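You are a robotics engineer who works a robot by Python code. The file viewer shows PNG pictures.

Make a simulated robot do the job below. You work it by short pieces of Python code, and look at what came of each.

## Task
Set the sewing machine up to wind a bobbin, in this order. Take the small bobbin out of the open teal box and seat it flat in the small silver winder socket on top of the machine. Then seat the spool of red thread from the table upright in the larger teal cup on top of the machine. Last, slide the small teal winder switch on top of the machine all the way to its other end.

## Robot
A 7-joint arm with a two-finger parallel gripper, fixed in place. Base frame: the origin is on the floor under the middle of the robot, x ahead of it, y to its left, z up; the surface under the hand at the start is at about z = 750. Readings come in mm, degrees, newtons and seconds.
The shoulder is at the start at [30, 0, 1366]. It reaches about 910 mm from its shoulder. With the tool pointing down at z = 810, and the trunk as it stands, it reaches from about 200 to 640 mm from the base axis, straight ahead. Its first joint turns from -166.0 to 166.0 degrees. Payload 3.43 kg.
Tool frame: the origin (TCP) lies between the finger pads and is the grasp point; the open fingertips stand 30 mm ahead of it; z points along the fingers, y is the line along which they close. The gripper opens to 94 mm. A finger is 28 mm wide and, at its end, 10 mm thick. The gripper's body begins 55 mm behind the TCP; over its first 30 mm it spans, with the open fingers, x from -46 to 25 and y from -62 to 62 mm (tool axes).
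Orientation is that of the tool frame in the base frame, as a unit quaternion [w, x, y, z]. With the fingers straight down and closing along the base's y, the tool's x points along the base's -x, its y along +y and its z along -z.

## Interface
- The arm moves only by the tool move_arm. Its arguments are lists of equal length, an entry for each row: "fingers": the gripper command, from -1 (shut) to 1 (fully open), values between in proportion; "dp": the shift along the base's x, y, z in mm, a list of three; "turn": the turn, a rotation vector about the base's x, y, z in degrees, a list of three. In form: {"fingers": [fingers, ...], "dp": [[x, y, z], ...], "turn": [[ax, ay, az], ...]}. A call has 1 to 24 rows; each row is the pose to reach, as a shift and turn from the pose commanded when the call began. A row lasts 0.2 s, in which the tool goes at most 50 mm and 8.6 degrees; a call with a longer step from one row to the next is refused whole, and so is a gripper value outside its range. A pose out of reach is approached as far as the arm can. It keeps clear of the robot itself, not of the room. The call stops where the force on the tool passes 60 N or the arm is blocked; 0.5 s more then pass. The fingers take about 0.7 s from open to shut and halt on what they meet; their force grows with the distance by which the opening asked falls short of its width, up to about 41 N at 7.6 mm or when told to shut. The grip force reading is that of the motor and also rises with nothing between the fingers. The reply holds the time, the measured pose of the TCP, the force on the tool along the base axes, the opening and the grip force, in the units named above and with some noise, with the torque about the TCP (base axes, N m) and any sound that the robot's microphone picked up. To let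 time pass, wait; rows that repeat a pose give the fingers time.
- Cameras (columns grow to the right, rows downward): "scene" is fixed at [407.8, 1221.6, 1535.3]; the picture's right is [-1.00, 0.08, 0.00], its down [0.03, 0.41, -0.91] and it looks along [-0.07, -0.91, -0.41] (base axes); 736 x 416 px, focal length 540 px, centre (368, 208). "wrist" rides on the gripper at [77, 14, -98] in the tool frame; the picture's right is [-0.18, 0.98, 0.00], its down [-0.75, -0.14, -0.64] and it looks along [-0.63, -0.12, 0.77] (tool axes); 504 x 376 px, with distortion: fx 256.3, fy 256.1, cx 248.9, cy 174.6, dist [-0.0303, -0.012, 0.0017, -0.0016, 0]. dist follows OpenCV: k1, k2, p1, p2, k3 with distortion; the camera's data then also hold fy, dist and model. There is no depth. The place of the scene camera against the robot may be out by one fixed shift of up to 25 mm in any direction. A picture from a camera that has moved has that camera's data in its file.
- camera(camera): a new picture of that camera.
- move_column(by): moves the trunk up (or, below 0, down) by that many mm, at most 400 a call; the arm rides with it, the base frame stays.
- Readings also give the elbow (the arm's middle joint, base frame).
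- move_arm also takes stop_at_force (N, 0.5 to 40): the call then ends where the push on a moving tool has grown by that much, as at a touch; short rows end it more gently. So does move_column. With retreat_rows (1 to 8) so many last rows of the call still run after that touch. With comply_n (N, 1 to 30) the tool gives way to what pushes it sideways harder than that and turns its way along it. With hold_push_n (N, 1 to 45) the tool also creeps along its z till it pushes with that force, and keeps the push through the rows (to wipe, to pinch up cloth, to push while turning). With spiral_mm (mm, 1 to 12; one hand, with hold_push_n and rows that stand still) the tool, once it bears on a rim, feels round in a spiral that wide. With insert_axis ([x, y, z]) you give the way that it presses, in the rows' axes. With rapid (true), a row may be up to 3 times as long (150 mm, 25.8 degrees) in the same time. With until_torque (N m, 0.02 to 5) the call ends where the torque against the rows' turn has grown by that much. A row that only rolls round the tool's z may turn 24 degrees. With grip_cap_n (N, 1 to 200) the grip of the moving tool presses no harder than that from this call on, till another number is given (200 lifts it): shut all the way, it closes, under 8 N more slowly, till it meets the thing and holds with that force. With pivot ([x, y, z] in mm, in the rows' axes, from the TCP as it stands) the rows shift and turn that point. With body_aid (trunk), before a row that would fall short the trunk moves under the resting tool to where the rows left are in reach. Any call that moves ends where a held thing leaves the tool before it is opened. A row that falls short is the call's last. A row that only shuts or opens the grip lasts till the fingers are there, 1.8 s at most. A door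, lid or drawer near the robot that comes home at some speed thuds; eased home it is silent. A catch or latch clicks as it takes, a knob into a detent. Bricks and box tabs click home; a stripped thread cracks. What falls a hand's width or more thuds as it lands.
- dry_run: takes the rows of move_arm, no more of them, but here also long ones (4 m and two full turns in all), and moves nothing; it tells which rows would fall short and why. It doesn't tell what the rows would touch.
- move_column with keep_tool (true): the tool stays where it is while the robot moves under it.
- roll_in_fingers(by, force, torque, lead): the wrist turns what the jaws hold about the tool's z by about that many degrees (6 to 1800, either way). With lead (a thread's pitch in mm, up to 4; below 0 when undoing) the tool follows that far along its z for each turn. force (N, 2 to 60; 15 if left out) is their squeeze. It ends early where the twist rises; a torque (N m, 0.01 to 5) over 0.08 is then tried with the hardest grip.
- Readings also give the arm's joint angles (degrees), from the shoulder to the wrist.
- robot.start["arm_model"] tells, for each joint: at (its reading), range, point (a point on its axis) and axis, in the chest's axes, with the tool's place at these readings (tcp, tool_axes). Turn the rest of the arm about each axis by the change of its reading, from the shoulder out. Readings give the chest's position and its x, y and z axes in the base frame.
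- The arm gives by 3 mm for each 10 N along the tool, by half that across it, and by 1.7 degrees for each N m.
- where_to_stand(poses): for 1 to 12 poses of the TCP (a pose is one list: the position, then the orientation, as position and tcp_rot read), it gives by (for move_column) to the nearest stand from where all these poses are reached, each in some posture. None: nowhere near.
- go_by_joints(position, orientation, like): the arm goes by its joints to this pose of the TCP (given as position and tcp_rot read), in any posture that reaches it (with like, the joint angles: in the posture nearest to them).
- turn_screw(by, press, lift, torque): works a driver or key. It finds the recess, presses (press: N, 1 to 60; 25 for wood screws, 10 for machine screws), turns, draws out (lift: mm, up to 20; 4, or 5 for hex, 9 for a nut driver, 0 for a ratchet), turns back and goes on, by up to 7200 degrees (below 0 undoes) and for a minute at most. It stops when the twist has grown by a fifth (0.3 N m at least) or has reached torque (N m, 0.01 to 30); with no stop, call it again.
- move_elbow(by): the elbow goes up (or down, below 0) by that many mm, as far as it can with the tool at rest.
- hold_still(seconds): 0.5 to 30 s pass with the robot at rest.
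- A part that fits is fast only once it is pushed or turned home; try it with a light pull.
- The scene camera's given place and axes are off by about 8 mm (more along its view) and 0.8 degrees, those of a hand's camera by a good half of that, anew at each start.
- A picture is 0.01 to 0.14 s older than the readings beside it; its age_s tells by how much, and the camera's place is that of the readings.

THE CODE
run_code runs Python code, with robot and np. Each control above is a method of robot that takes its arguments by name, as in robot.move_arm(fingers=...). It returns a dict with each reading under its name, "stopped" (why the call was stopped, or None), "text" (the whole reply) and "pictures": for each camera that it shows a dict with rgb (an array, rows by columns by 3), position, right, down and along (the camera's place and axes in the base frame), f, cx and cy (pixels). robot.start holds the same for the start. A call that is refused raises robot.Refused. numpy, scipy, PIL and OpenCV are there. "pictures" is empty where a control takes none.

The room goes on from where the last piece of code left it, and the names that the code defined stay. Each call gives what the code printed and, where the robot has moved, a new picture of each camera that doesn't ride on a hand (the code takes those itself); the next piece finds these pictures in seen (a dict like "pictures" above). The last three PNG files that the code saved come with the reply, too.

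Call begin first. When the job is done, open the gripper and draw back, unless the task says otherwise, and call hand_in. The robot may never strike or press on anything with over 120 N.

Request:
begin()

```text
The code runs in /workdir/runs/start0.
time_s: 0.0
position: [437.6, -35.3, 1292.3]
tcp_rot: [0.0, 0.001, 1.0, 0.0]
force: [0.6, -0.2, 0.1]
ft_torque: [0.01, 0.0, 0.02]
grip_width: 93.9
grasp_force: 0.0
joint angles: [-0.9, 16.7, -6.7, 117.2, 2.7, 46.2, -7.4]
elbow: [170.3, -5.0, 1704.6]
trunk travel left (down, up): [-375.0, 215.0]
chest position: [1.6, 0.6, 1365.9]
chest axes: [[1.0, -0.0004, -0.0002], [0.0004, 1.0, 0.0], [0.0002, 0.0, 1.0]]
at 0 s; pictures: scene
```

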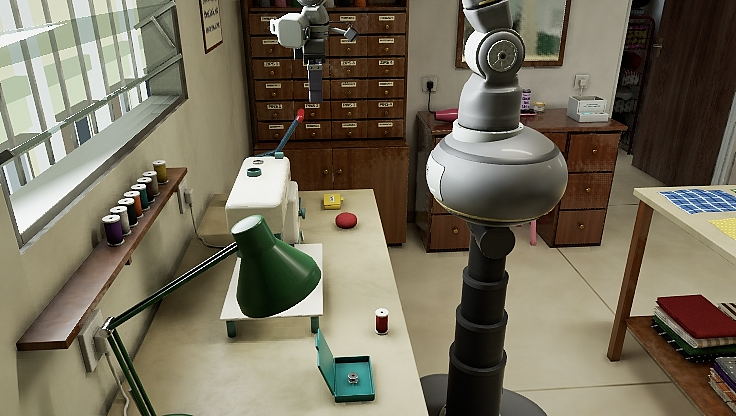

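```python
from PIL import Image
import cv2, json
print(robot.start.keys())
print(robot.start["arm_model"])
r=robot.camera(camera="wrist")
print(r["text"])
p=r["pictures"]["wrist"]
print({k:v for k,v in p.items() if k!='rgb'})
Image.fromarray(p["rgb"]).resize((1008,752),Image.LANCZOS).save("w.png")
s=robot.start["pictures"]["scene"]
print({k:v for k,v in s.items() if k!='rgb'})
Image.fromarray(s["rgb"]).crop((180,80,460,416)).resize((840,1008),Image.LANCZOS).save("s.png")
```

```text
dict_keys(['stopped', 'text', 'time_s', 'position', 'tcp_rot', 'force', 'ft_torque', 'grip_width', 'grasp_force', 'joint angles', 'elbow', 'trunk travel left (down, up)', 'chest position', 'chest axes', 'pictures', 'arm_model'])
{'at': [-0.88, 16.73, -6.72, 117.18, 2.68, 46.22, -7.39], 'range': [[-164.0, 164.0], [-84.0, 118.0], [-147.0, 147.0], [2.0, 147.0], [-164.0, 164.0], [-115.0, 115.0], [-172.0, 172.0]], 'point': [[29.8, 0.0, -165.4], [29.7, 0.0, 0.2], [61.1, 0.5, 104.8], [170.2, -2.2, 338.1], [273.1, -13.8, 290.8], [436.7, -35.1, 132.8], [436.8, -35.1, 62.8]], 'axis': [[0.0002, 0.0, -1.0], [-0.0154, 0.9999, 0.0], [0.2876, 0.0044, 0.9577], [0.0968, 0.9947, -0.0337], [0.7162, -0.0931, -0.6917], [0.1291, 0.9916, 0.0001], [0.0003, 0.0001, -1.0]], 'slides': [False, False, False, False, False, False, False], 'tcp': [436.8, -35.1, -72.2], 'tool_axes': [[-1.0, 0.0005, -0.0003], [0.0005, 1.0, 0.0001], [0.0003, 0.0001, -1.0]]}
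taken
{'position': array([ 361.1,  -20.5, 1390.8]), 'right': array([0.1832, 0.983 , 0.001 ]), 'down': array([ 0.7534, -0.141 ,  0.6424]), 'along': array([ 0.6316, -0.1169, -0.7664]), 'f': 256.3, 'cx': 248.9, 'cy': 174.6, 'fy': 256.1, 'dist': array([-0.0303, -0.012 ,  0.0017, -0.0016,  0.    ]), 'model': 'radial', 'age_s': 0.053}
{'position': array([ 407.8, 1221.6, 1535.3]), 'right': array([-0.9969,  0.0783,  0.    ]), 'down': array([ 0.032 ,  0.4079, -0.9125]), 'along': array([-0.0714, -0.9097, -0.4092]), 'f': 540.0, 'cx': 368.0, 'cy': 208.0, 'age_s': 0.119}
at 0 s; pictures: w.png, s.png
```

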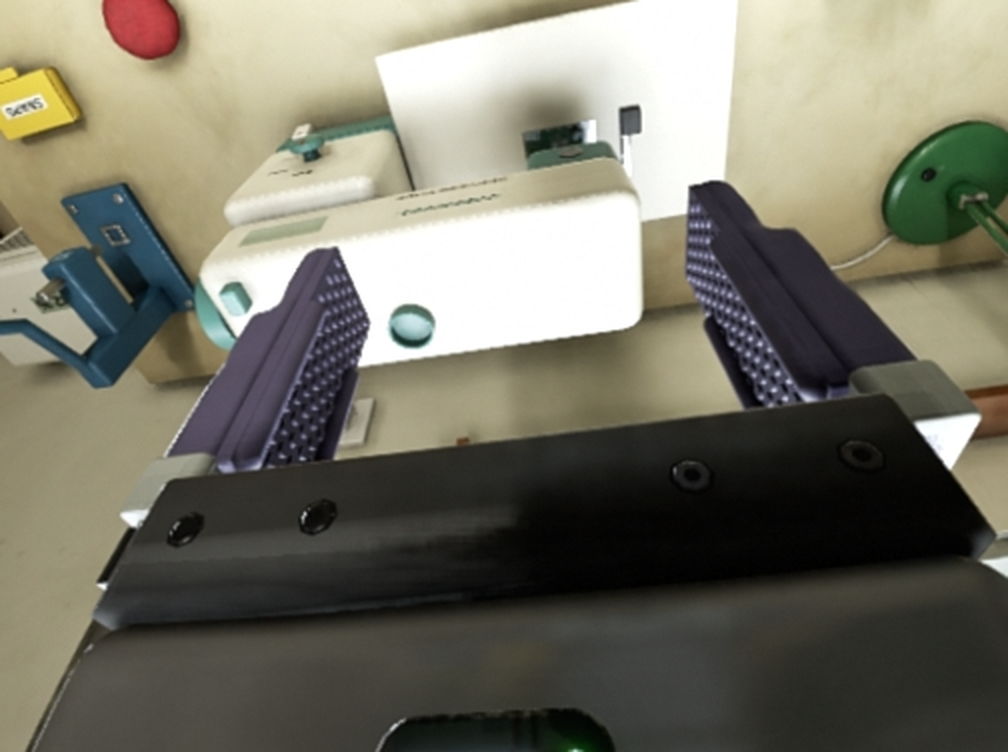

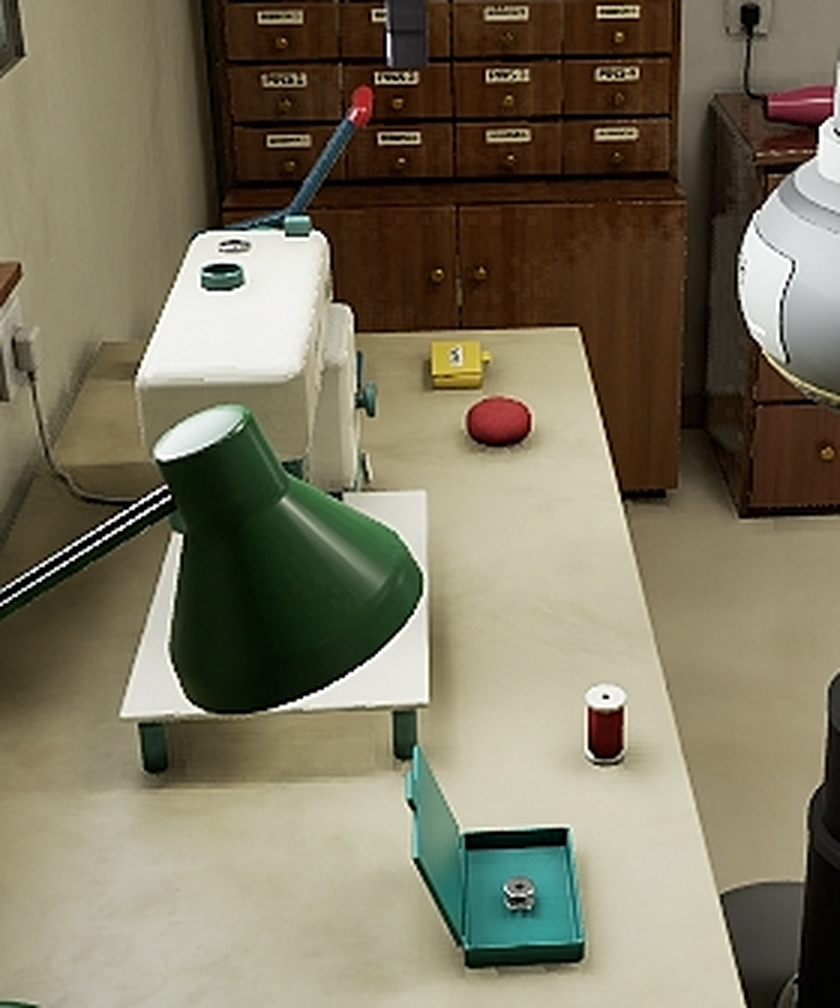

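```python
from scipy.spatial.transform import Rotation as Rot
def ray(p,u,v):
    if 'dist' in p:
        K=np.array([[p['f'],0,p['cx']],[0,p['fy'],p['cy']],[0,0,1]])
        x,y=cv2.undistortPoints(np.array([[[u,v]]],float),K,np.array(p['dist']))[0,0]
    else:
        x=(u-p['cx'])/p['f'];y=(v-p['cy'])/p['f']
    d=np.array(p['along'])+x*np.array(p['right'])+y*np.array(p['down'])
    return np.array(p['position'],float),d/np.linalg.norm(d)
def onz(p,u,v,z):
    o,d=ray(p,u,v);return o+d*(z-o[2])/d[2]
def proj(p,X):
    X=np.atleast_2d(np.array(X,float))-p['position']
    c=np.stack([X@p['right'],X@p['down'],X@p['along']],1)
    if 'dist' in p:
        K=np.array([[p['f'],0,p['cx']],[0,p['fy'],p['cy']],[0,0,1]])
        return cv2.projectPoints(c,np.zeros(3),np.zeros(3),K,np.array(p['dist']))[0][:,0]
    return np.stack([p['cx']+p['f']*c[:,0]/c[:,2],p['cy']+p['f']*c[:,1]/c[:,2]],1)
def tri(obs):
    A=np.zeros((3,3));b=np.zeros(3);R=[]
    for p,u,v in obs:
        o,d=ray(p,u,v);M=np.eye(3)-np.outer(d,d);A+=M;b+=M@o;R.append((o,M))
    X=np.linalg.solve(A,b)
    return X,[round(float(np.linalg.norm(M@(X-o))),2) for o,M in R]
S0=s;W0=p
np.set_printoptions(precision=1,suppress=True)
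for n,(u,v,z) in dict(bobbin=(353,378,760),spool=(382,333,750),boxa=(336,402,750),boxb=(374,400,750),boxc=(370,356,770),pin=(346,221,765),tableedge1=(427,415,750),tableedge2=(373,189,750)).items():
    print(n,onz(S0,u,v,z))
print('cup',tri([(S0,254,170),(W0,206,162)]))
print('switch',tri([(S0,279,154),(W0,117,149)]))
print('lampbase',onz(W0,480,92,760))
```

```text
bobbin [370.4 349.5 760. ]
spool [294.1 192.2 750. ]
boxa [406.9 403.5 750. ]
boxb [331.7 404.  750. ]
boxc [330.8 295.7 770. ]
pin [ 354.2 -391.8  765. ]
tableedge1 [233.9 451.  750. ]
tableedge2 [ 237.5 -701.2  750. ]
cup (array([ 603.9, -139.1, 1044.6]), [1.44, 1.44])
switch (array([ 549.8, -274.6, 1043.3]), [3.19, 3.19])
lampbase [712.9 532.8 760. ]
at 0 s; pictures: none, as the robot has not moved
```

```python
st={'last':robot.start,'g':1.0}
def Rq(q): return Rot.from_quat([q[1],q[2],q[3],q[0]])
def qR(R): q=R.as_quat(); return [q[3],q[0],q[1],q[2]]
RD=Rot.from_matrix([[-1,0,0],[0,1,0],[0,0,-1]])
def ori(yaw=0,pitch=0,roll=0):
    # yaw about base z; pitch about (yawed) y; roll about (yawed) x
    return Rot.from_euler('z',yaw,degrees=True)*Rot.from_euler('y',pitch,degrees=True)*Rot.from_euler('x',roll,degrees=True)*RD
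def show(r):
    R=Rq(r['tcp_rot']);e=(R*RD.inv()).as_euler('ZYX',degrees=True)
    print('t',r.get('time_s'),'pos',np.array(r['position']),'ypr',e,'F',r['force'],'T',r['ft_torque'],'w',r['grip_width'],'gf',r['grasp_force'],'stop',r['stopped'])
def rows_to(pos,R=None,step=40,astep=7):
    r=st['last'];p0=np.array(r['position'],float);R0=Rq(r['tcp_rot'])
    d=np.array(pos,float)-p0
    rv=(R*R0.inv()).as_rotvec(degrees=True) if R is not None else np.zeros(3)
    n=int(max(1,np.ceil(np.linalg.norm(d)/step),np.ceil(np.linalg.norm(rv)/astep)))
    return d,rv,n
def go(pos,R=None,g=None,step=40,astep=7,quiet=False,**kw):
    if g is not None: st['g']=g
    d,rv,n=rows_to(pos,R,step,astep)
    done=0
    while done<n:
        m=min(22,n-done)
        dp=[list(map(float,d*(i+1)/n)) for i in range(m)]
        tn=[list(map(float,rv*(i+1)/n)) for i in range(m)]
        r=robot.move_arm(fingers=[st['g']]*m,dp=dp,turn=tn,**kw)
        st['last']=r;done+=m
        if r['stopped']: break
    if not quiet or r['stopped']: show(r)
    return r
def dry(pos,R=None):
    d,rv,n=rows_to(pos,R,60,10);n=min(n,24)
    r=robot.dry_run(fingers=[st['g']]*n,dp=[list(map(float,d*(i+1)/n)) for i in range(n)],turn=[list(map(float,rv*(i+1)/n)) for i in range(n)])
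    print(r['text'])
P={}
def snap(name,cam='wrist',scale=2,save=True):
    r=robot.camera(camera=cam);p=r['pictures'][cam];P[name]=p
    p['tcp']=np.array(st['last']['position']);p['q']=st['last']['tcp_rot']
    if save:
        h,w=p['rgb'].shape[:2]
        Image.fromarray(p['rgb']).resize((w*scale,h*scale),Image.LANCZOS).save(name+'.png')
    return p
def crop(p,box,scale,name):
    im=Image.fromarray(p['rgb']).crop(box);im.resize((im.width*scale,im.height*scale),Image.BICUBIC).save(name+'.png')
dry([330,250,1292],ori())
r=go([330,250,1292],ori())
print(r['text'])
snap('a1');
```

```text
every row is in reach
t 2.3 pos [ 331.5  249.7 1292.8] ypr [-0.1 -0.  -0.1] F [0.2, 0.1, -0.2] T [0.01, 0.04, 0.02] w 93.9 gf 0.0 stop None
time_s: 2.3
position: [331.5, 249.7, 1292.8]
tcp_rot: [0.0, 0.001, 1.0, -0.001]
force: [0.2, 0.1, -0.2]
ft_torque: [0.01, 0.04, 0.02]
grip_width: 93.9
grasp_force: 0.0
joint angles: [-33.9, 14.4, 6.7, 120.6, -2.5, 45.1, 42.2]
elbow: [132.8, 72.8, 1710.2]
joints allow a turn about the tool's z of: [140.0, -270.0]
trunk travel left (down, up): [-375.0, 215.0]
chest position: [1.5, 0.4, 1365.9]
chest axes: [[1.0, 0.0, -0.0002], [0.0, 1.0, 0.0001], [0.0002, -0.0001, 1.0]]
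at 2 s; pictures: scene, a1.png
```

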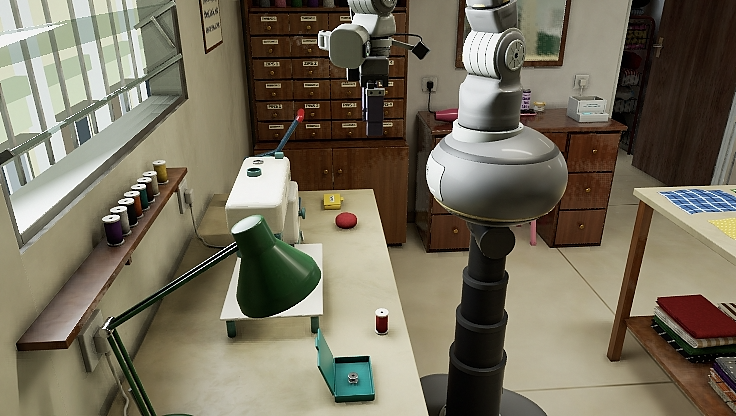

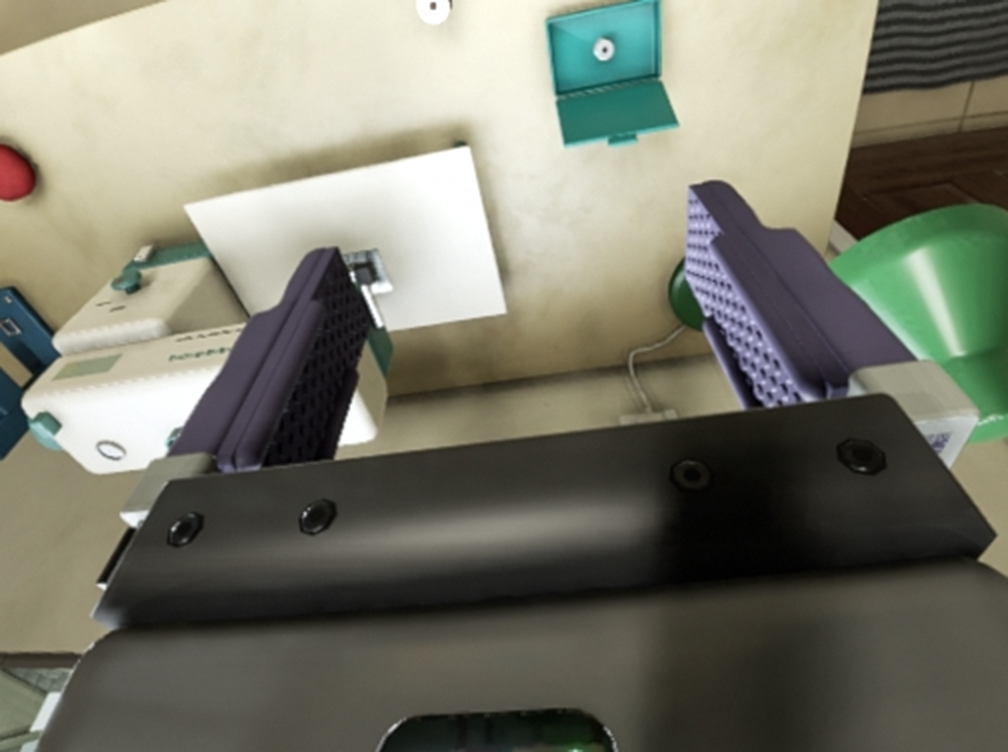

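```python
a=P['a1']
print('bobbin',tri([(S0,353,375),(a,301.5,24)]))
print('spool top',tri([(S0,382,312),(a,217,3)]))
print('shade',tri([(S0,280,285),(a,470,140)]))
print('shade',tri([(S0,275,265),(a,490,165)]))
print('lid top corner far',tri([(S0,318,329),(a,282,73)]))
print('lid top corner near',tri([(S0,317,363),(a,339,63)]))
print('switch',tri([(W0,117,149),(a,22,215)]))
print('socket',tri([(S0,258,162),(a,55.5,225)]))
print('ext table corner',tri([(W0,188,29),(a,93,102.5)]),tri([(S0,322,244),(W0,188,29),(a,93,102.5)]))
crop(a,(250,0,370,90),8,'c1')
```

```text
bobbin (array([370.4, 354.9, 772.6]), [0.07, 0.07])
spool top (array([296. , 192.7, 809.7]), [1.26, 1.26])
shade (array([ 485.1,  526.2, 1101.6]), [0.39, 0.39])
shade (array([ 492.8,  530. , 1141.2]), [4.6, 4.6])
lid top corner far (array([439.7, 297.7, 848.8]), [0.52, 0.52])
lid top corner near (array([439.2, 412.4, 856. ]), [1.01, 1.01])
switch (array([ 550.4, -270.2, 1051.2]), [1.36, 1.36])
socket (array([ 605.4, -237.9, 1034.5]), [3.27, 3.27])
ext table corner (array([ 439.3, -161.3,  802.5]), [0.58, 0.58]) (array([ 436.3, -159.4,  806. ]), [4.25, 3.08, 1.36])
at 2 s; pictures: c1.png
```

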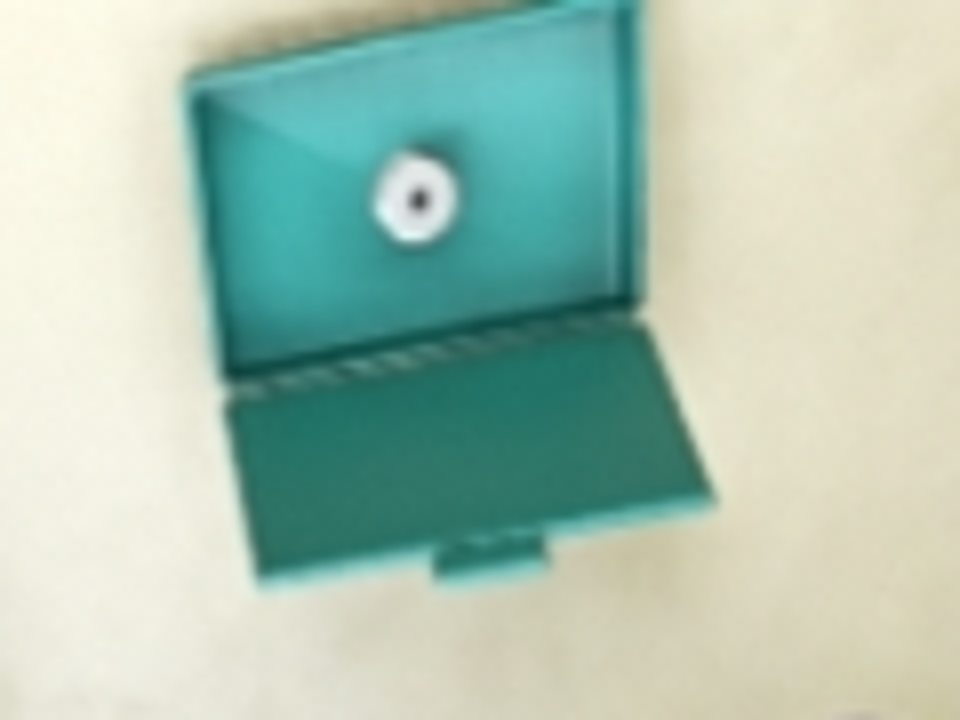

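```python
r=go([480,-100,1292],ori())
r=go([575,-215,1180],ori())
snap('m1');
```

```text
t 4.9 pos [ 476.6  -99.2 1290.3] ypr [0.  0.1 0.1] F [0.9, -0.2, 0.8] T [0.0, 0.02, -0.01] w 93.9 gf 0.1 stop None
t 6.5 pos [ 576.5 -215.3 1180.6] ypr [-0.1  0.1 -0. ] F [0.2, 0.5, 0.0] T [0.03, -0.01, 0.01] w 93.9 gf 0.2 stop None
at 7 s; pictures: scene, m1.png
```

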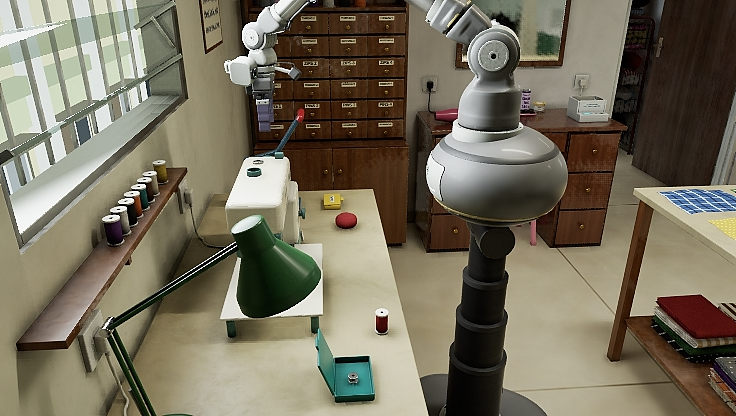

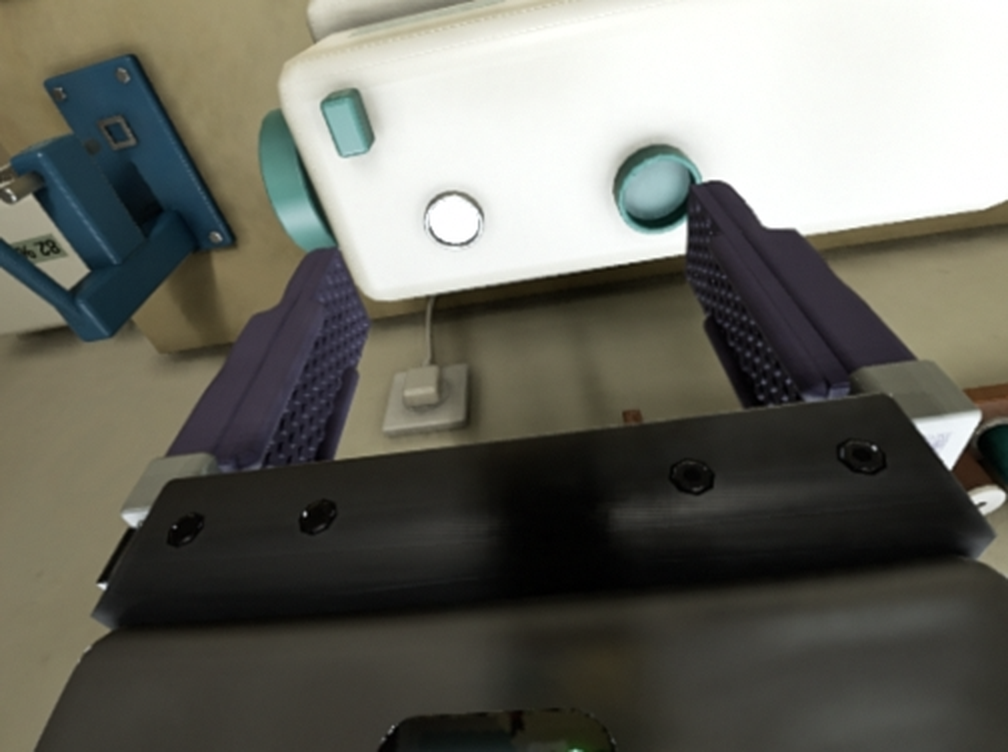

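```python
a=P['m1']
print('socket',tri([(P['a1'],55.5,225),(a,227,109)]))
print('cup',tri([(W0,206,162),(a,329,94)]))
print('switch',tri([(W0,117,149),(a,173,62)]))
r=go([600,-240,1110],ori()); robot.hold_still(seconds=0.5)
snap('m2');
r=go([600,-140,1110],ori()); robot.hold_still(seconds=0.5)
snap('m3');
r=go([545,-265,1110],ori()); robot.hold_still(seconds=0.5)
snap('m4');
```

```text
socket (array([ 610.5, -244.7, 1032.8]), [0.82, 0.82])
cup (array([ 611.1, -142.4, 1036.6]), [0.22, 0.22])
switch (array([ 554.2, -279.4, 1040. ]), [1.25, 1.25])
t 7.5 pos [ 598.5 -241.9 1109.4] ypr [ 0.5 -0.1  0.1] F [-0.2, -1.1, 0.1] T [0.03, -0.01, -0.03] w 93.9 gf 0.1 stop None
t 9.0 pos [ 600.6 -139.5 1111.2] ypr [-0.2 -0.3 -0.1] F [0.0, 0.1, 0.8] T [-0.01, -0.03, 0.01] w 93.9 gf 0.1 stop None
t 11.0 pos [ 545.7 -263.3 1109.6] ypr [-0.1  0.2 -0. ] F [-0.8, 0.8, 0.2] T [0.03, -0.02, -0.01] w 93.9 gf 0.0 stop None
at 12 s; pictures: scene, m2.png, m3.png, m4.png
```

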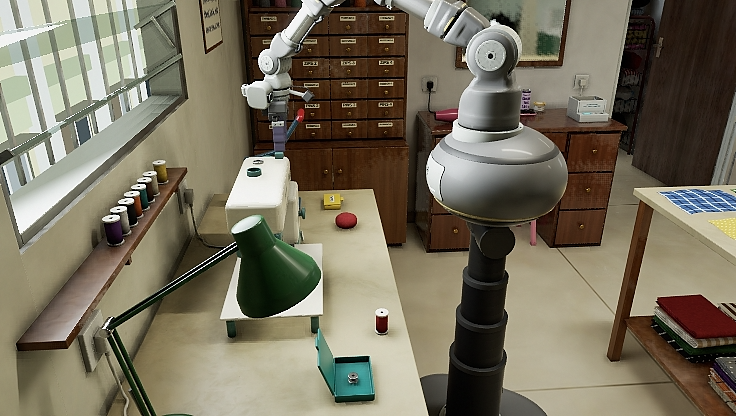

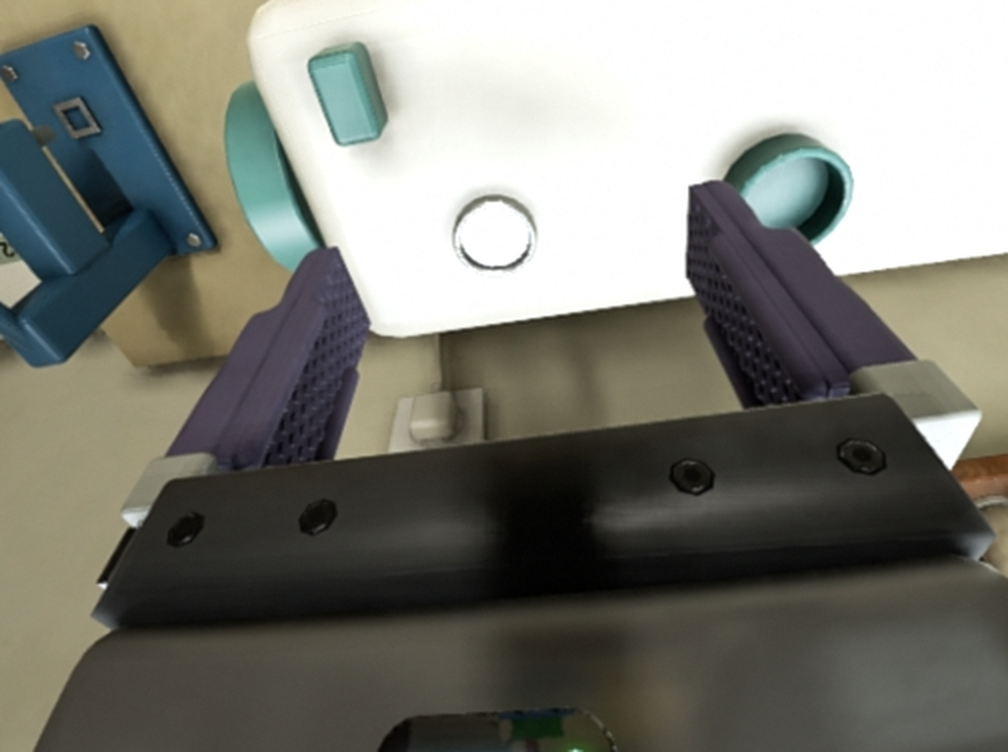

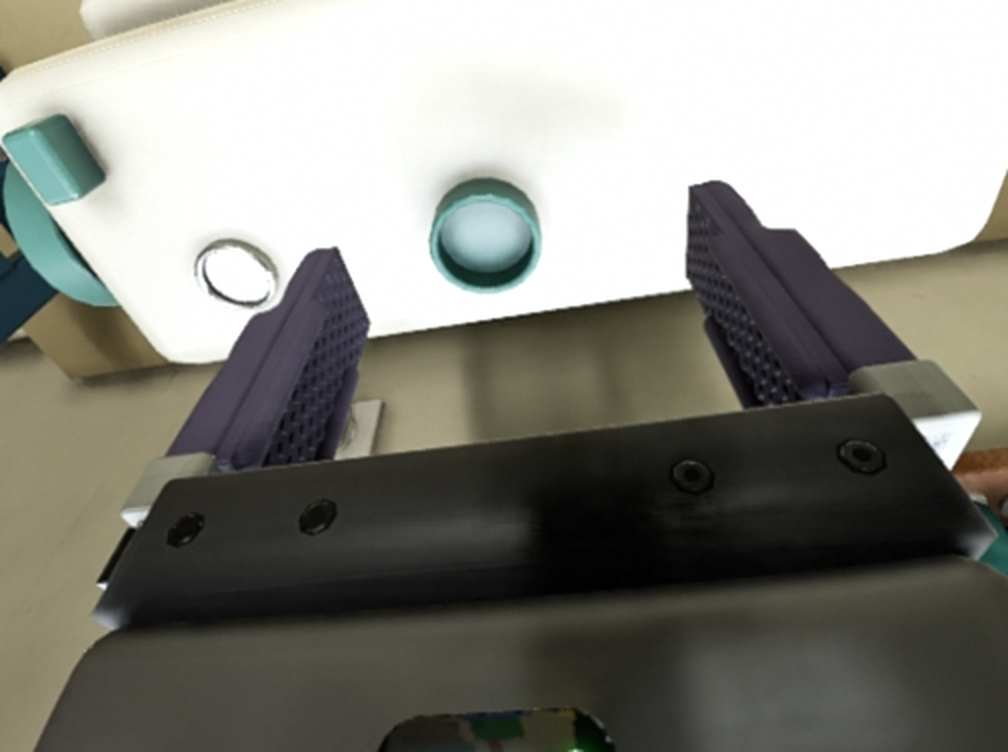

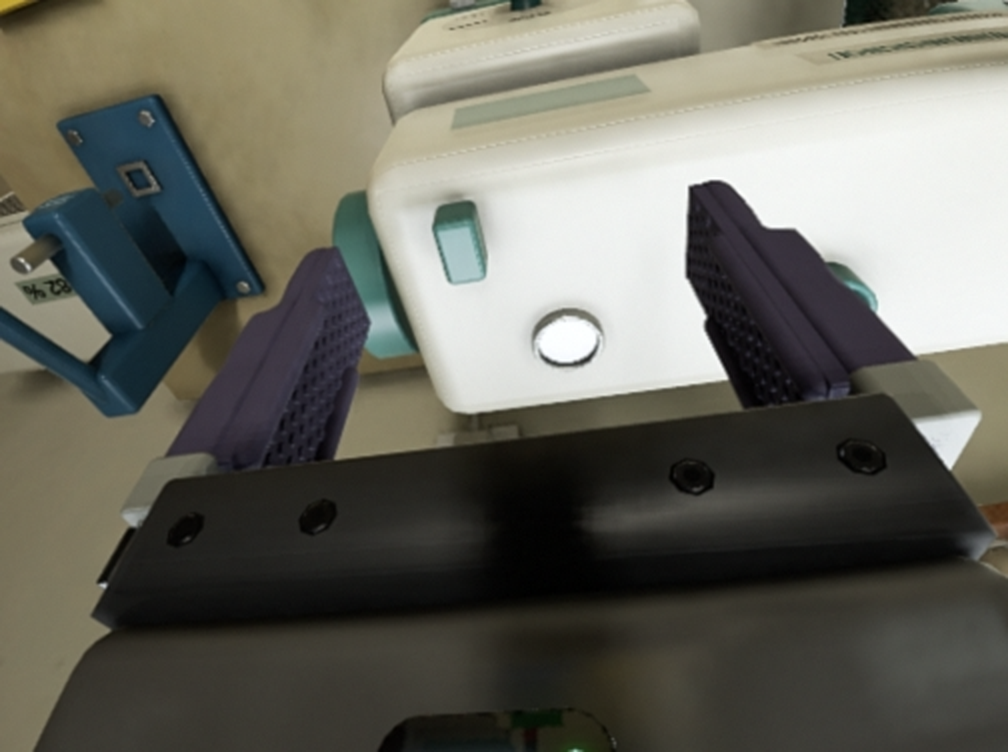

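```python
def settle():
    r=robot.hold_still(seconds=0.5); st['last']=r; return r
r=go([590,-230,1125],ori())
dry([605,-235,1115],ori(-80))
r=go([605,-235,1115],ori(-80)); settle()
snap('m5');
dry([600,-230,1115],ori(80))
r=go([600,-230,1125],ori(0))
r=go([600,-230,1115],ori(80)); settle()
snap('m6');
```

```text
t 12.6 pos [ 591.4 -229.2 1124.9] ypr [-0.1  0.3 -0. ] F [0.5, -0.2, 0.1] T [0.0, 0.01, 0.02] w 93.9 gf 0.0 stop None
every row is in reach
t 15.6 pos [ 603.7 -235.8 1116.7] ypr [-79.4  -0.1  -0.1] F [-0.3, -0.8, -0.3] T [0.0, 0.02, 0.0] w 93.9 gf 0.0 stop None
every row is in reach
t 19.2 pos [ 598.7 -229.9 1124.6] ypr [-0.1 -0.3  0.5] F [-0.4, 0.3, 1.1] T [-0.01, 0.05, 0.0] w 93.9 gf 0.0 stop None
t 22.2 pos [ 600.9 -231.5 1114.2] ypr [79.9  0.1 -0.2] F [-0.3, 0.3, -0.9] T [-0.01, -0.01, 0.04] w 93.9 gf 0.0 stop None
at 23 s; pictures: scene, m5.png, m6.png
```

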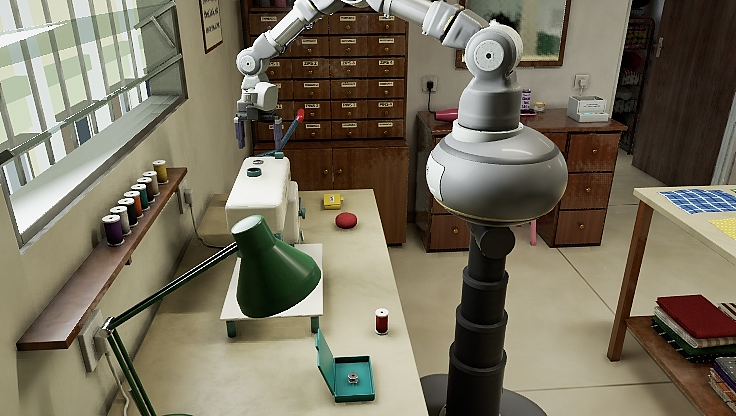

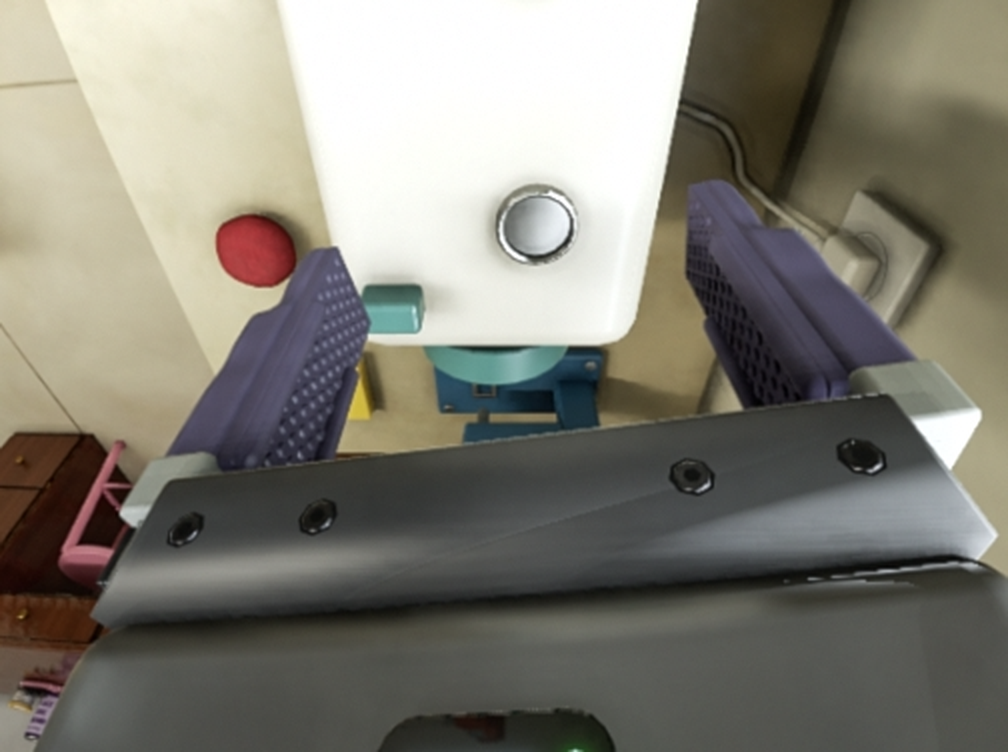

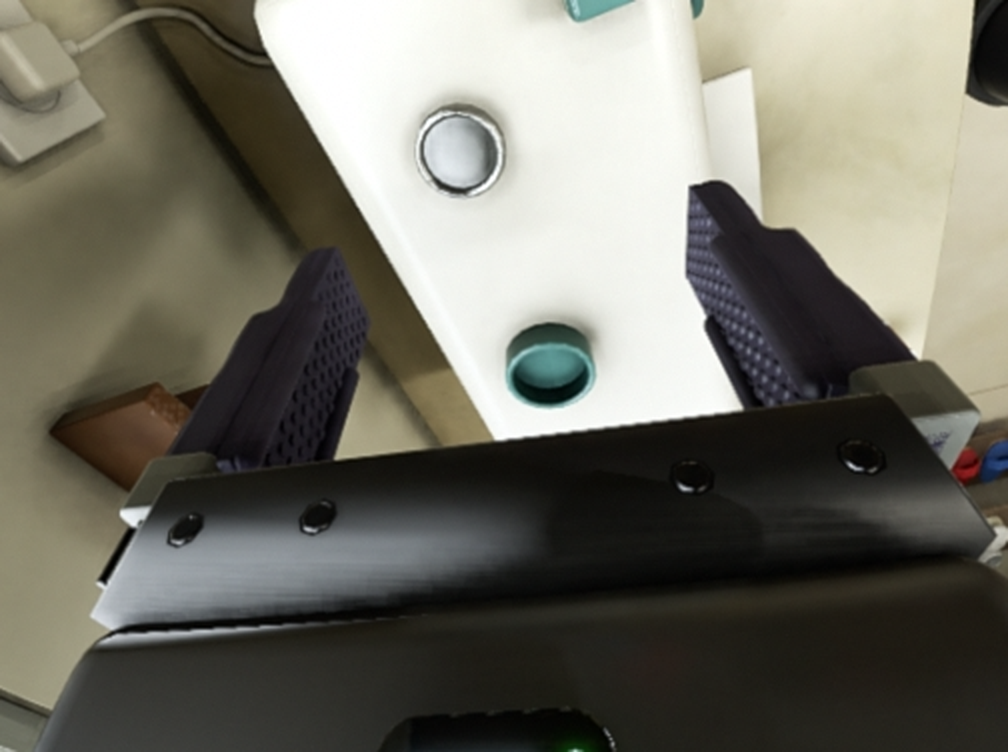

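```python
from PIL import ImageDraw
def tile(p,c,half=32,scale=6,curves=None,label=''):
    u0,v0=int(round(c[0]))-half,int(round(c[1]))-half
    im=Image.fromarray(p['rgb']).crop((u0,v0,u0+2*half,v0+2*half)).resize((2*half*scale,)*2,Image.BICUBIC)
    d=ImageDraw.Draw(im)
    for u in range(u0,u0+2*half):
        if u%10==0: x=(u-u0+.5)*scale; d.line([x,0,x,8],fill=(255,0,0)); d.text((x+2,8),str(u),fill=(255,0,0))
    for v in range(v0,v0+2*half):
        if v%10==0: y=(v-v0+.5)*scale; d.line([0,y,8,y],fill=(255,0,0)); d.text((10,y-4),str(v),fill=(255,0,0))
    for cv,col in (curves or []):
        for u,v in cv:
            x=(u-u0+.5)*scale;y=(v-v0+.5)*scale; d.ellipse([x-1,y-1,x+1,y+1],fill=col)
    d.text((im.width-40,im.height-14),label,fill=(0,0,255))
    return im
def montage(ts,name,cols=3):
    w,h=ts[0].size;rows=(len(ts)+cols-1)//cols
    M=Image.new('RGB',(w*cols,h*rows))
    for i,t in enumerate(ts): M.paste(t,((i%cols)*w,(i//cols)*h))
    M.save(name+'.png')
sock0=dict(m1=(227,109),m2=(247.5,117),m3=(118,136),m4=(284,169),m5=(268.5,112),m6=(230,75))
montage([tile(P[k],c,label=k) for k,c in sock0.items()],'t1')
cup0=dict(m1=(329,94),m2=(396,95),m3=(243,118),m6=(275,182))
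montage([tile(P[k],c,half=40,label=k) for k,c in cup0.items()],'t2',2)
```

```text
at 23 s; pictures: t1.png, t2.png
```

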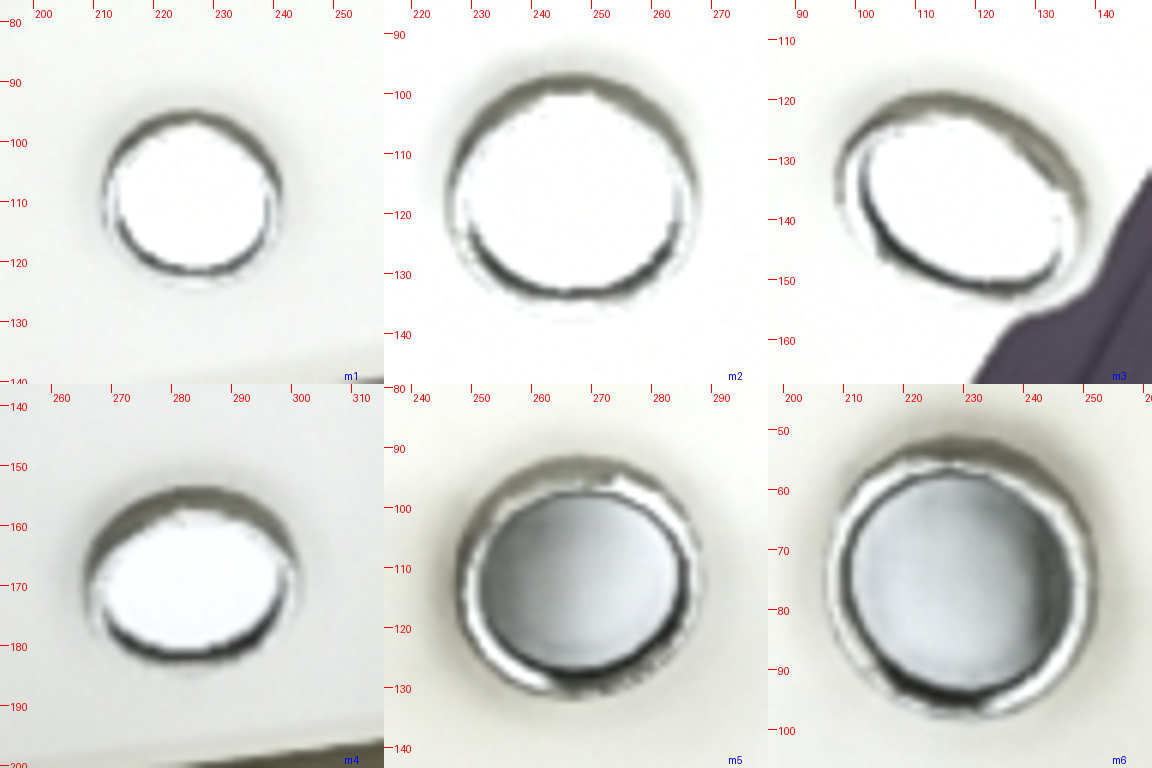

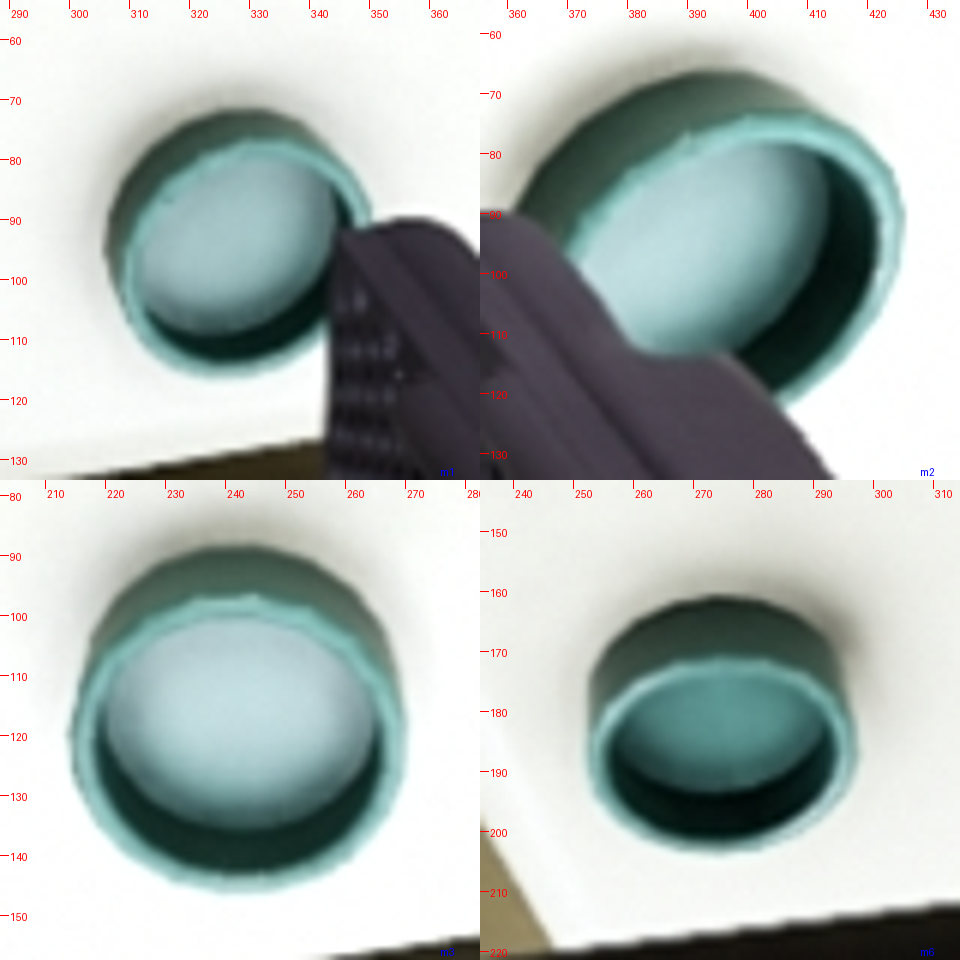

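```python
from scipy.optimize import least_squares
def conv(c,half,org,pts,scale=6):
    u0,v0=int(round(c[0]))-half,int(round(c[1]))-half
    return [(u0+(x-org[0])/scale-.5,v0+(y-org[1])/scale-.5) for x,y in pts]
OBS=[] # (view, obj, kind, pts)
def add(k,obj,c,half,org,**kinds):
    for kind,pts in kinds.items(): OBS.append((k,obj,kind,conv(c,half,org,pts)))
add('m1','s',sock0['m1'],32,(0,0),bo=[(192,110),(135,130),(250,130)],ti=[(195,278),(140,255),(255,250)],to=[(102,208),(283,200)])
add('m2','s',sock0['m2'],32,(384,0),bo=[(572,73),(490,103),(655,103)],ti=[(572,300),(495,270),(655,268),(468,215),(682,205)],to=[(447,205),(700,200)])
add('m3','s',sock0['m3'],32,(768,0),bo=[(940,91),(870,120),(1040,130)],ti=[(1010,297),(900,260),(860,190),(1060,255)],to=[(836,180),(1087,225)])
add('m4','s',sock0['m4'],32,(0,384),bo=[(195,486),(120,515),(270,515)],ti=[(185,663),(120,640),(260,640)],to=[(85,590),(299,585)])
add('m5','s',sock0['m5'],32,(384,384),bo=[(580,456),(500,487),(660,482)],ti=[(585,491),(478,590),(690,578),(575,684)],to=[(462,590),(703,580),(570,699)])
add('m6','s',sock0['m6'],32,(768,384),bo=[(955,436),(885,460),(1040,465)],ti=[(955,470),(841,575),(1074,590),(960,707)],to=[(828,580),(1090,590),(965,719)])
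add('m1','c',cup0['m1'],40,(0,0),bo=[(240,108),(150,145),(106,240)],to=[(275,139),(123,280),(225,378),(365,195)],ti=[(225,362),(140,290),(280,155)])
add('m2','c',cup0['m2'],40,(480,0),bo=[(720,69),(600,110),(530,185)],to=[(785,114),(905,215),(830,365)],ti=[(790,141),(880,235),(800,360)])
add('m3','c',cup0['m3'],40,(0,480),bo=[(240,545),(130,590),(350,590)],to=[(240,595),(72,735),(407,730),(240,893)],ti=[(240,617),(95,740),(386,735),(240,876)])
add('m6','c',cup0['m6'],40,(480,480),bo=[(722,596),(620,635),(820,635)],to=[(725,657),(589,750),(857,748),(720,853)],ti=[(725,673),(606,755),(838,750),(720,840)])
def corr(p,c):
    B=np.stack([p['right'],p['down'],p['along']],1)
    q=dict(p);q['position']=np.array(p['position'])+B@c[:3]
    B2=B@Rot.from_rotvec(c[3:6],degrees=True).as_matrix()
    q['right'],q['down'],q['along']=B2.T
    return q
def res(x,prior=True):
    c=x[:6];z0=x[6];G={'s':x[7:12],'c':x[12:17]};out=[]
    for k,obj,kind,pts in OBS:
        q=corr(P[k],c);cx,cy,h,ro,ri=G[obj]
        z=z0 if kind=='bo' else z0+h;rr=ri if kind=='ti' else ro
        for u,v in pts:
            X=onz(q,u,v,z);out.append((np.hypot(X[0]-cx,X[1]-cy)-rr)/0.4)
    if prior: out+=list(c[:3]/3)+list(c[3:]/0.35)
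    return np.array(out)
x0=np.array([0]*6+[1030,610,-244,4,14,12,611,-142,12,19,16],float)
f=least_squares(res,x0)
np.set_printoptions(precision=2,suppress=True)
print(f.x, np.std(res(f.x,False))*0.4); print(np.sqrt(np.diag(np.linalg.inv(f.jac.T@f.jac))))
CAL=f.x[:6].copy();FIT=f.x.copy()
def circ(c,r,n=40):
    t=np.linspace(0,2*np.pi,n,endpoint=False);return np.stack([c[0]+r*np.cos(t),c[1]+r*np.sin(t),np.full(n,c[2])],1)
def ringcurves(q,g,z0):
    return [(proj(q,circ((g[0],g[1],z0+g[2]),g[3])),'red'),(proj(q,circ((g[0],g[1],z0+g[2]),g[4])),'blue'),(proj(q,circ((g[0],g[1],z0),g[3])),'green')]
montage([tile(P[k],c,label=k,curves=ringcurves(corr(P[k],CAL),FIT[7:12],FIT[6])) for k,c in sock0.items()],'t1')
montage([tile(P[k],c,half=40,label=k,curves=ringcurves(corr(P[k],CAL),FIT[12:17],FIT[6])) for k,c in cup0.items()],'t2',2)
```

```text
[  -6.08    2.4     0.83   -0.45    0.44    0.29 1034.88  613.66 -249.86
    3.96   15.6    13.19  612.89 -148.73   14.95   19.51   17.  ] 0.4069576921363087
[0.4  1.97 2.27 0.1  0.11 0.07 2.98 0.12 0.1  0.34 0.1  0.11 0.16 0.15
 0.3  0.1  0.11]
at 23 s; pictures: t1.png, t2.png
```

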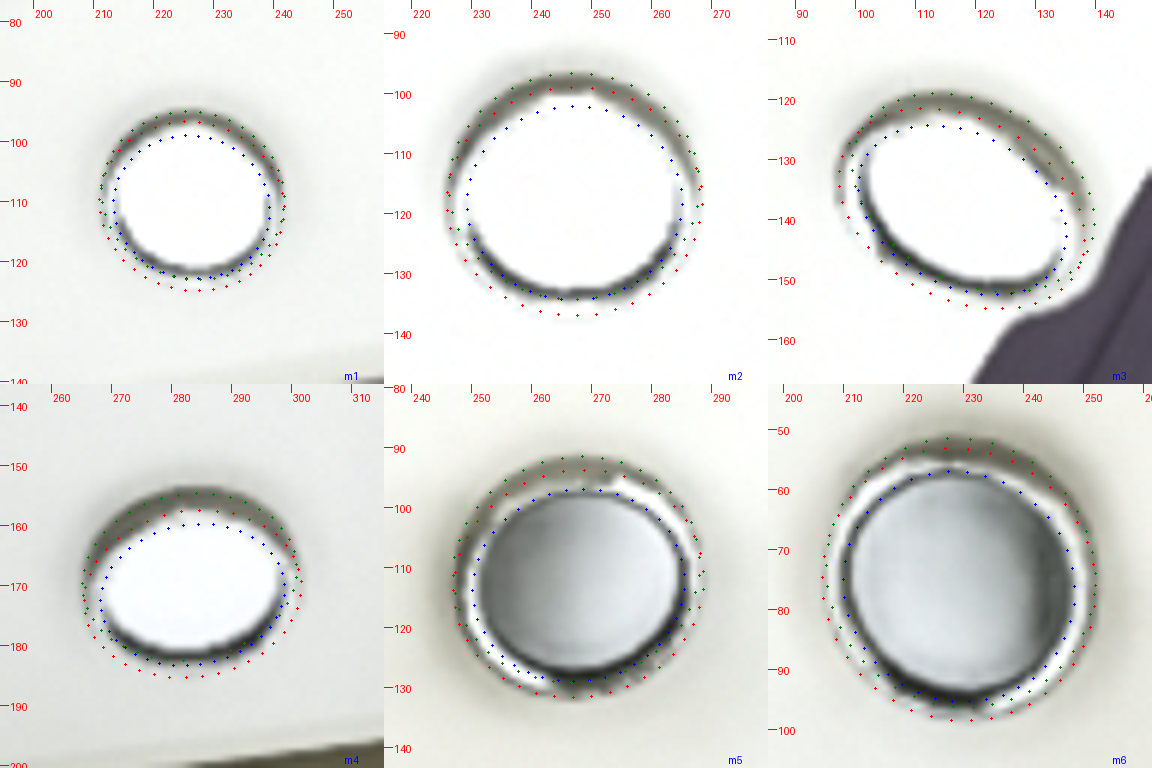

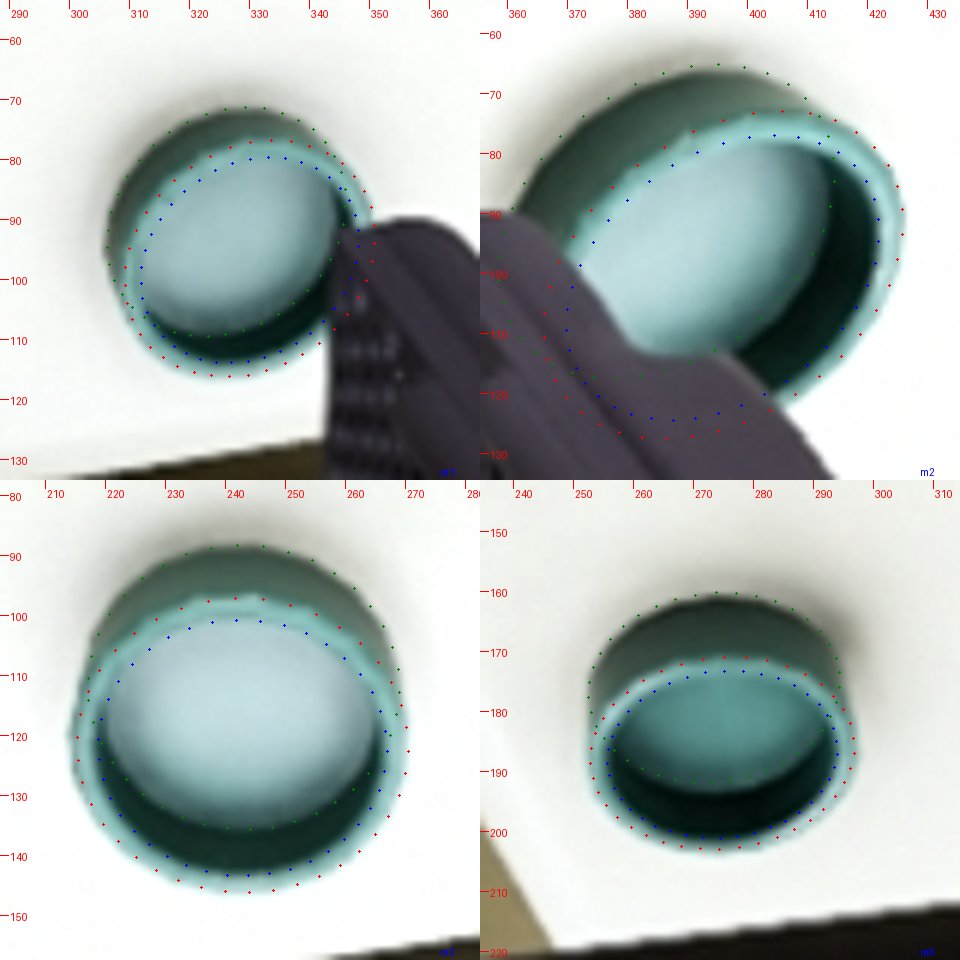

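```python
def grip(g,n=3,**kw):
    st['g']=g
    r=robot.move_arm(fingers=[g]*n,dp=[[0,0,0]]*n,turn=[[0,0,0]]*n,**kw);st['last']=r;show(r);return r
def rel(d,n=None,step=2.0,**kw):
    d=np.array(d,float);n=n or int(min(24,max(1,np.ceil(np.linalg.norm(d)/step))))
    r=robot.move_arm(fingers=[st['g']]*n,dp=[list(map(float,d*(i+1)/n)) for i in range(n)],turn=[[0,0,0]]*n,**kw);st['last']=r;show(r);return r
def fine(pos,R,tol=0.4,it=3):
    for i in range(it):
        r=settle()
        e=np.array(pos)-r['position'];a=(R*Rq(r['tcp_rot']).inv()).magnitude()*180/np.pi
        if np.linalg.norm(e)<tol and a<0.25: break
        go(pos,R,quiet=True)
    r=settle();show(r);return r
r=go([590,-200,1115],ori(0))
grip(-1)
fine([590,-200,1080],ori(0))
snap('k1');
```

```text
t 25.6 pos [ 590.8 -198.2 1116.1] ypr [0.   0.11 0.  ] F [-0.6, 0.2, -0.4] T [0.02, -0.01, -0.01] w 93.9 gf 0.0 stop None
t 26.9 pos [ 590.6 -198.3 1116.4] ypr [0.   0.11 0.  ] F [0.4, 0.0, -0.4] T [-0.03, -0.04, 0.01] w 0.0 gf 31.8 stop None
t 30.9 pos [ 589.1 -199.4 1080.2] ypr [ 0.11 -0.11 -0.  ] F [0.3, 0.7, 0.1] T [0.01, 0.03, 0.01] w 0.0 gf 32.0 stop None
at 31 s; pictures: scene, k1.png
```

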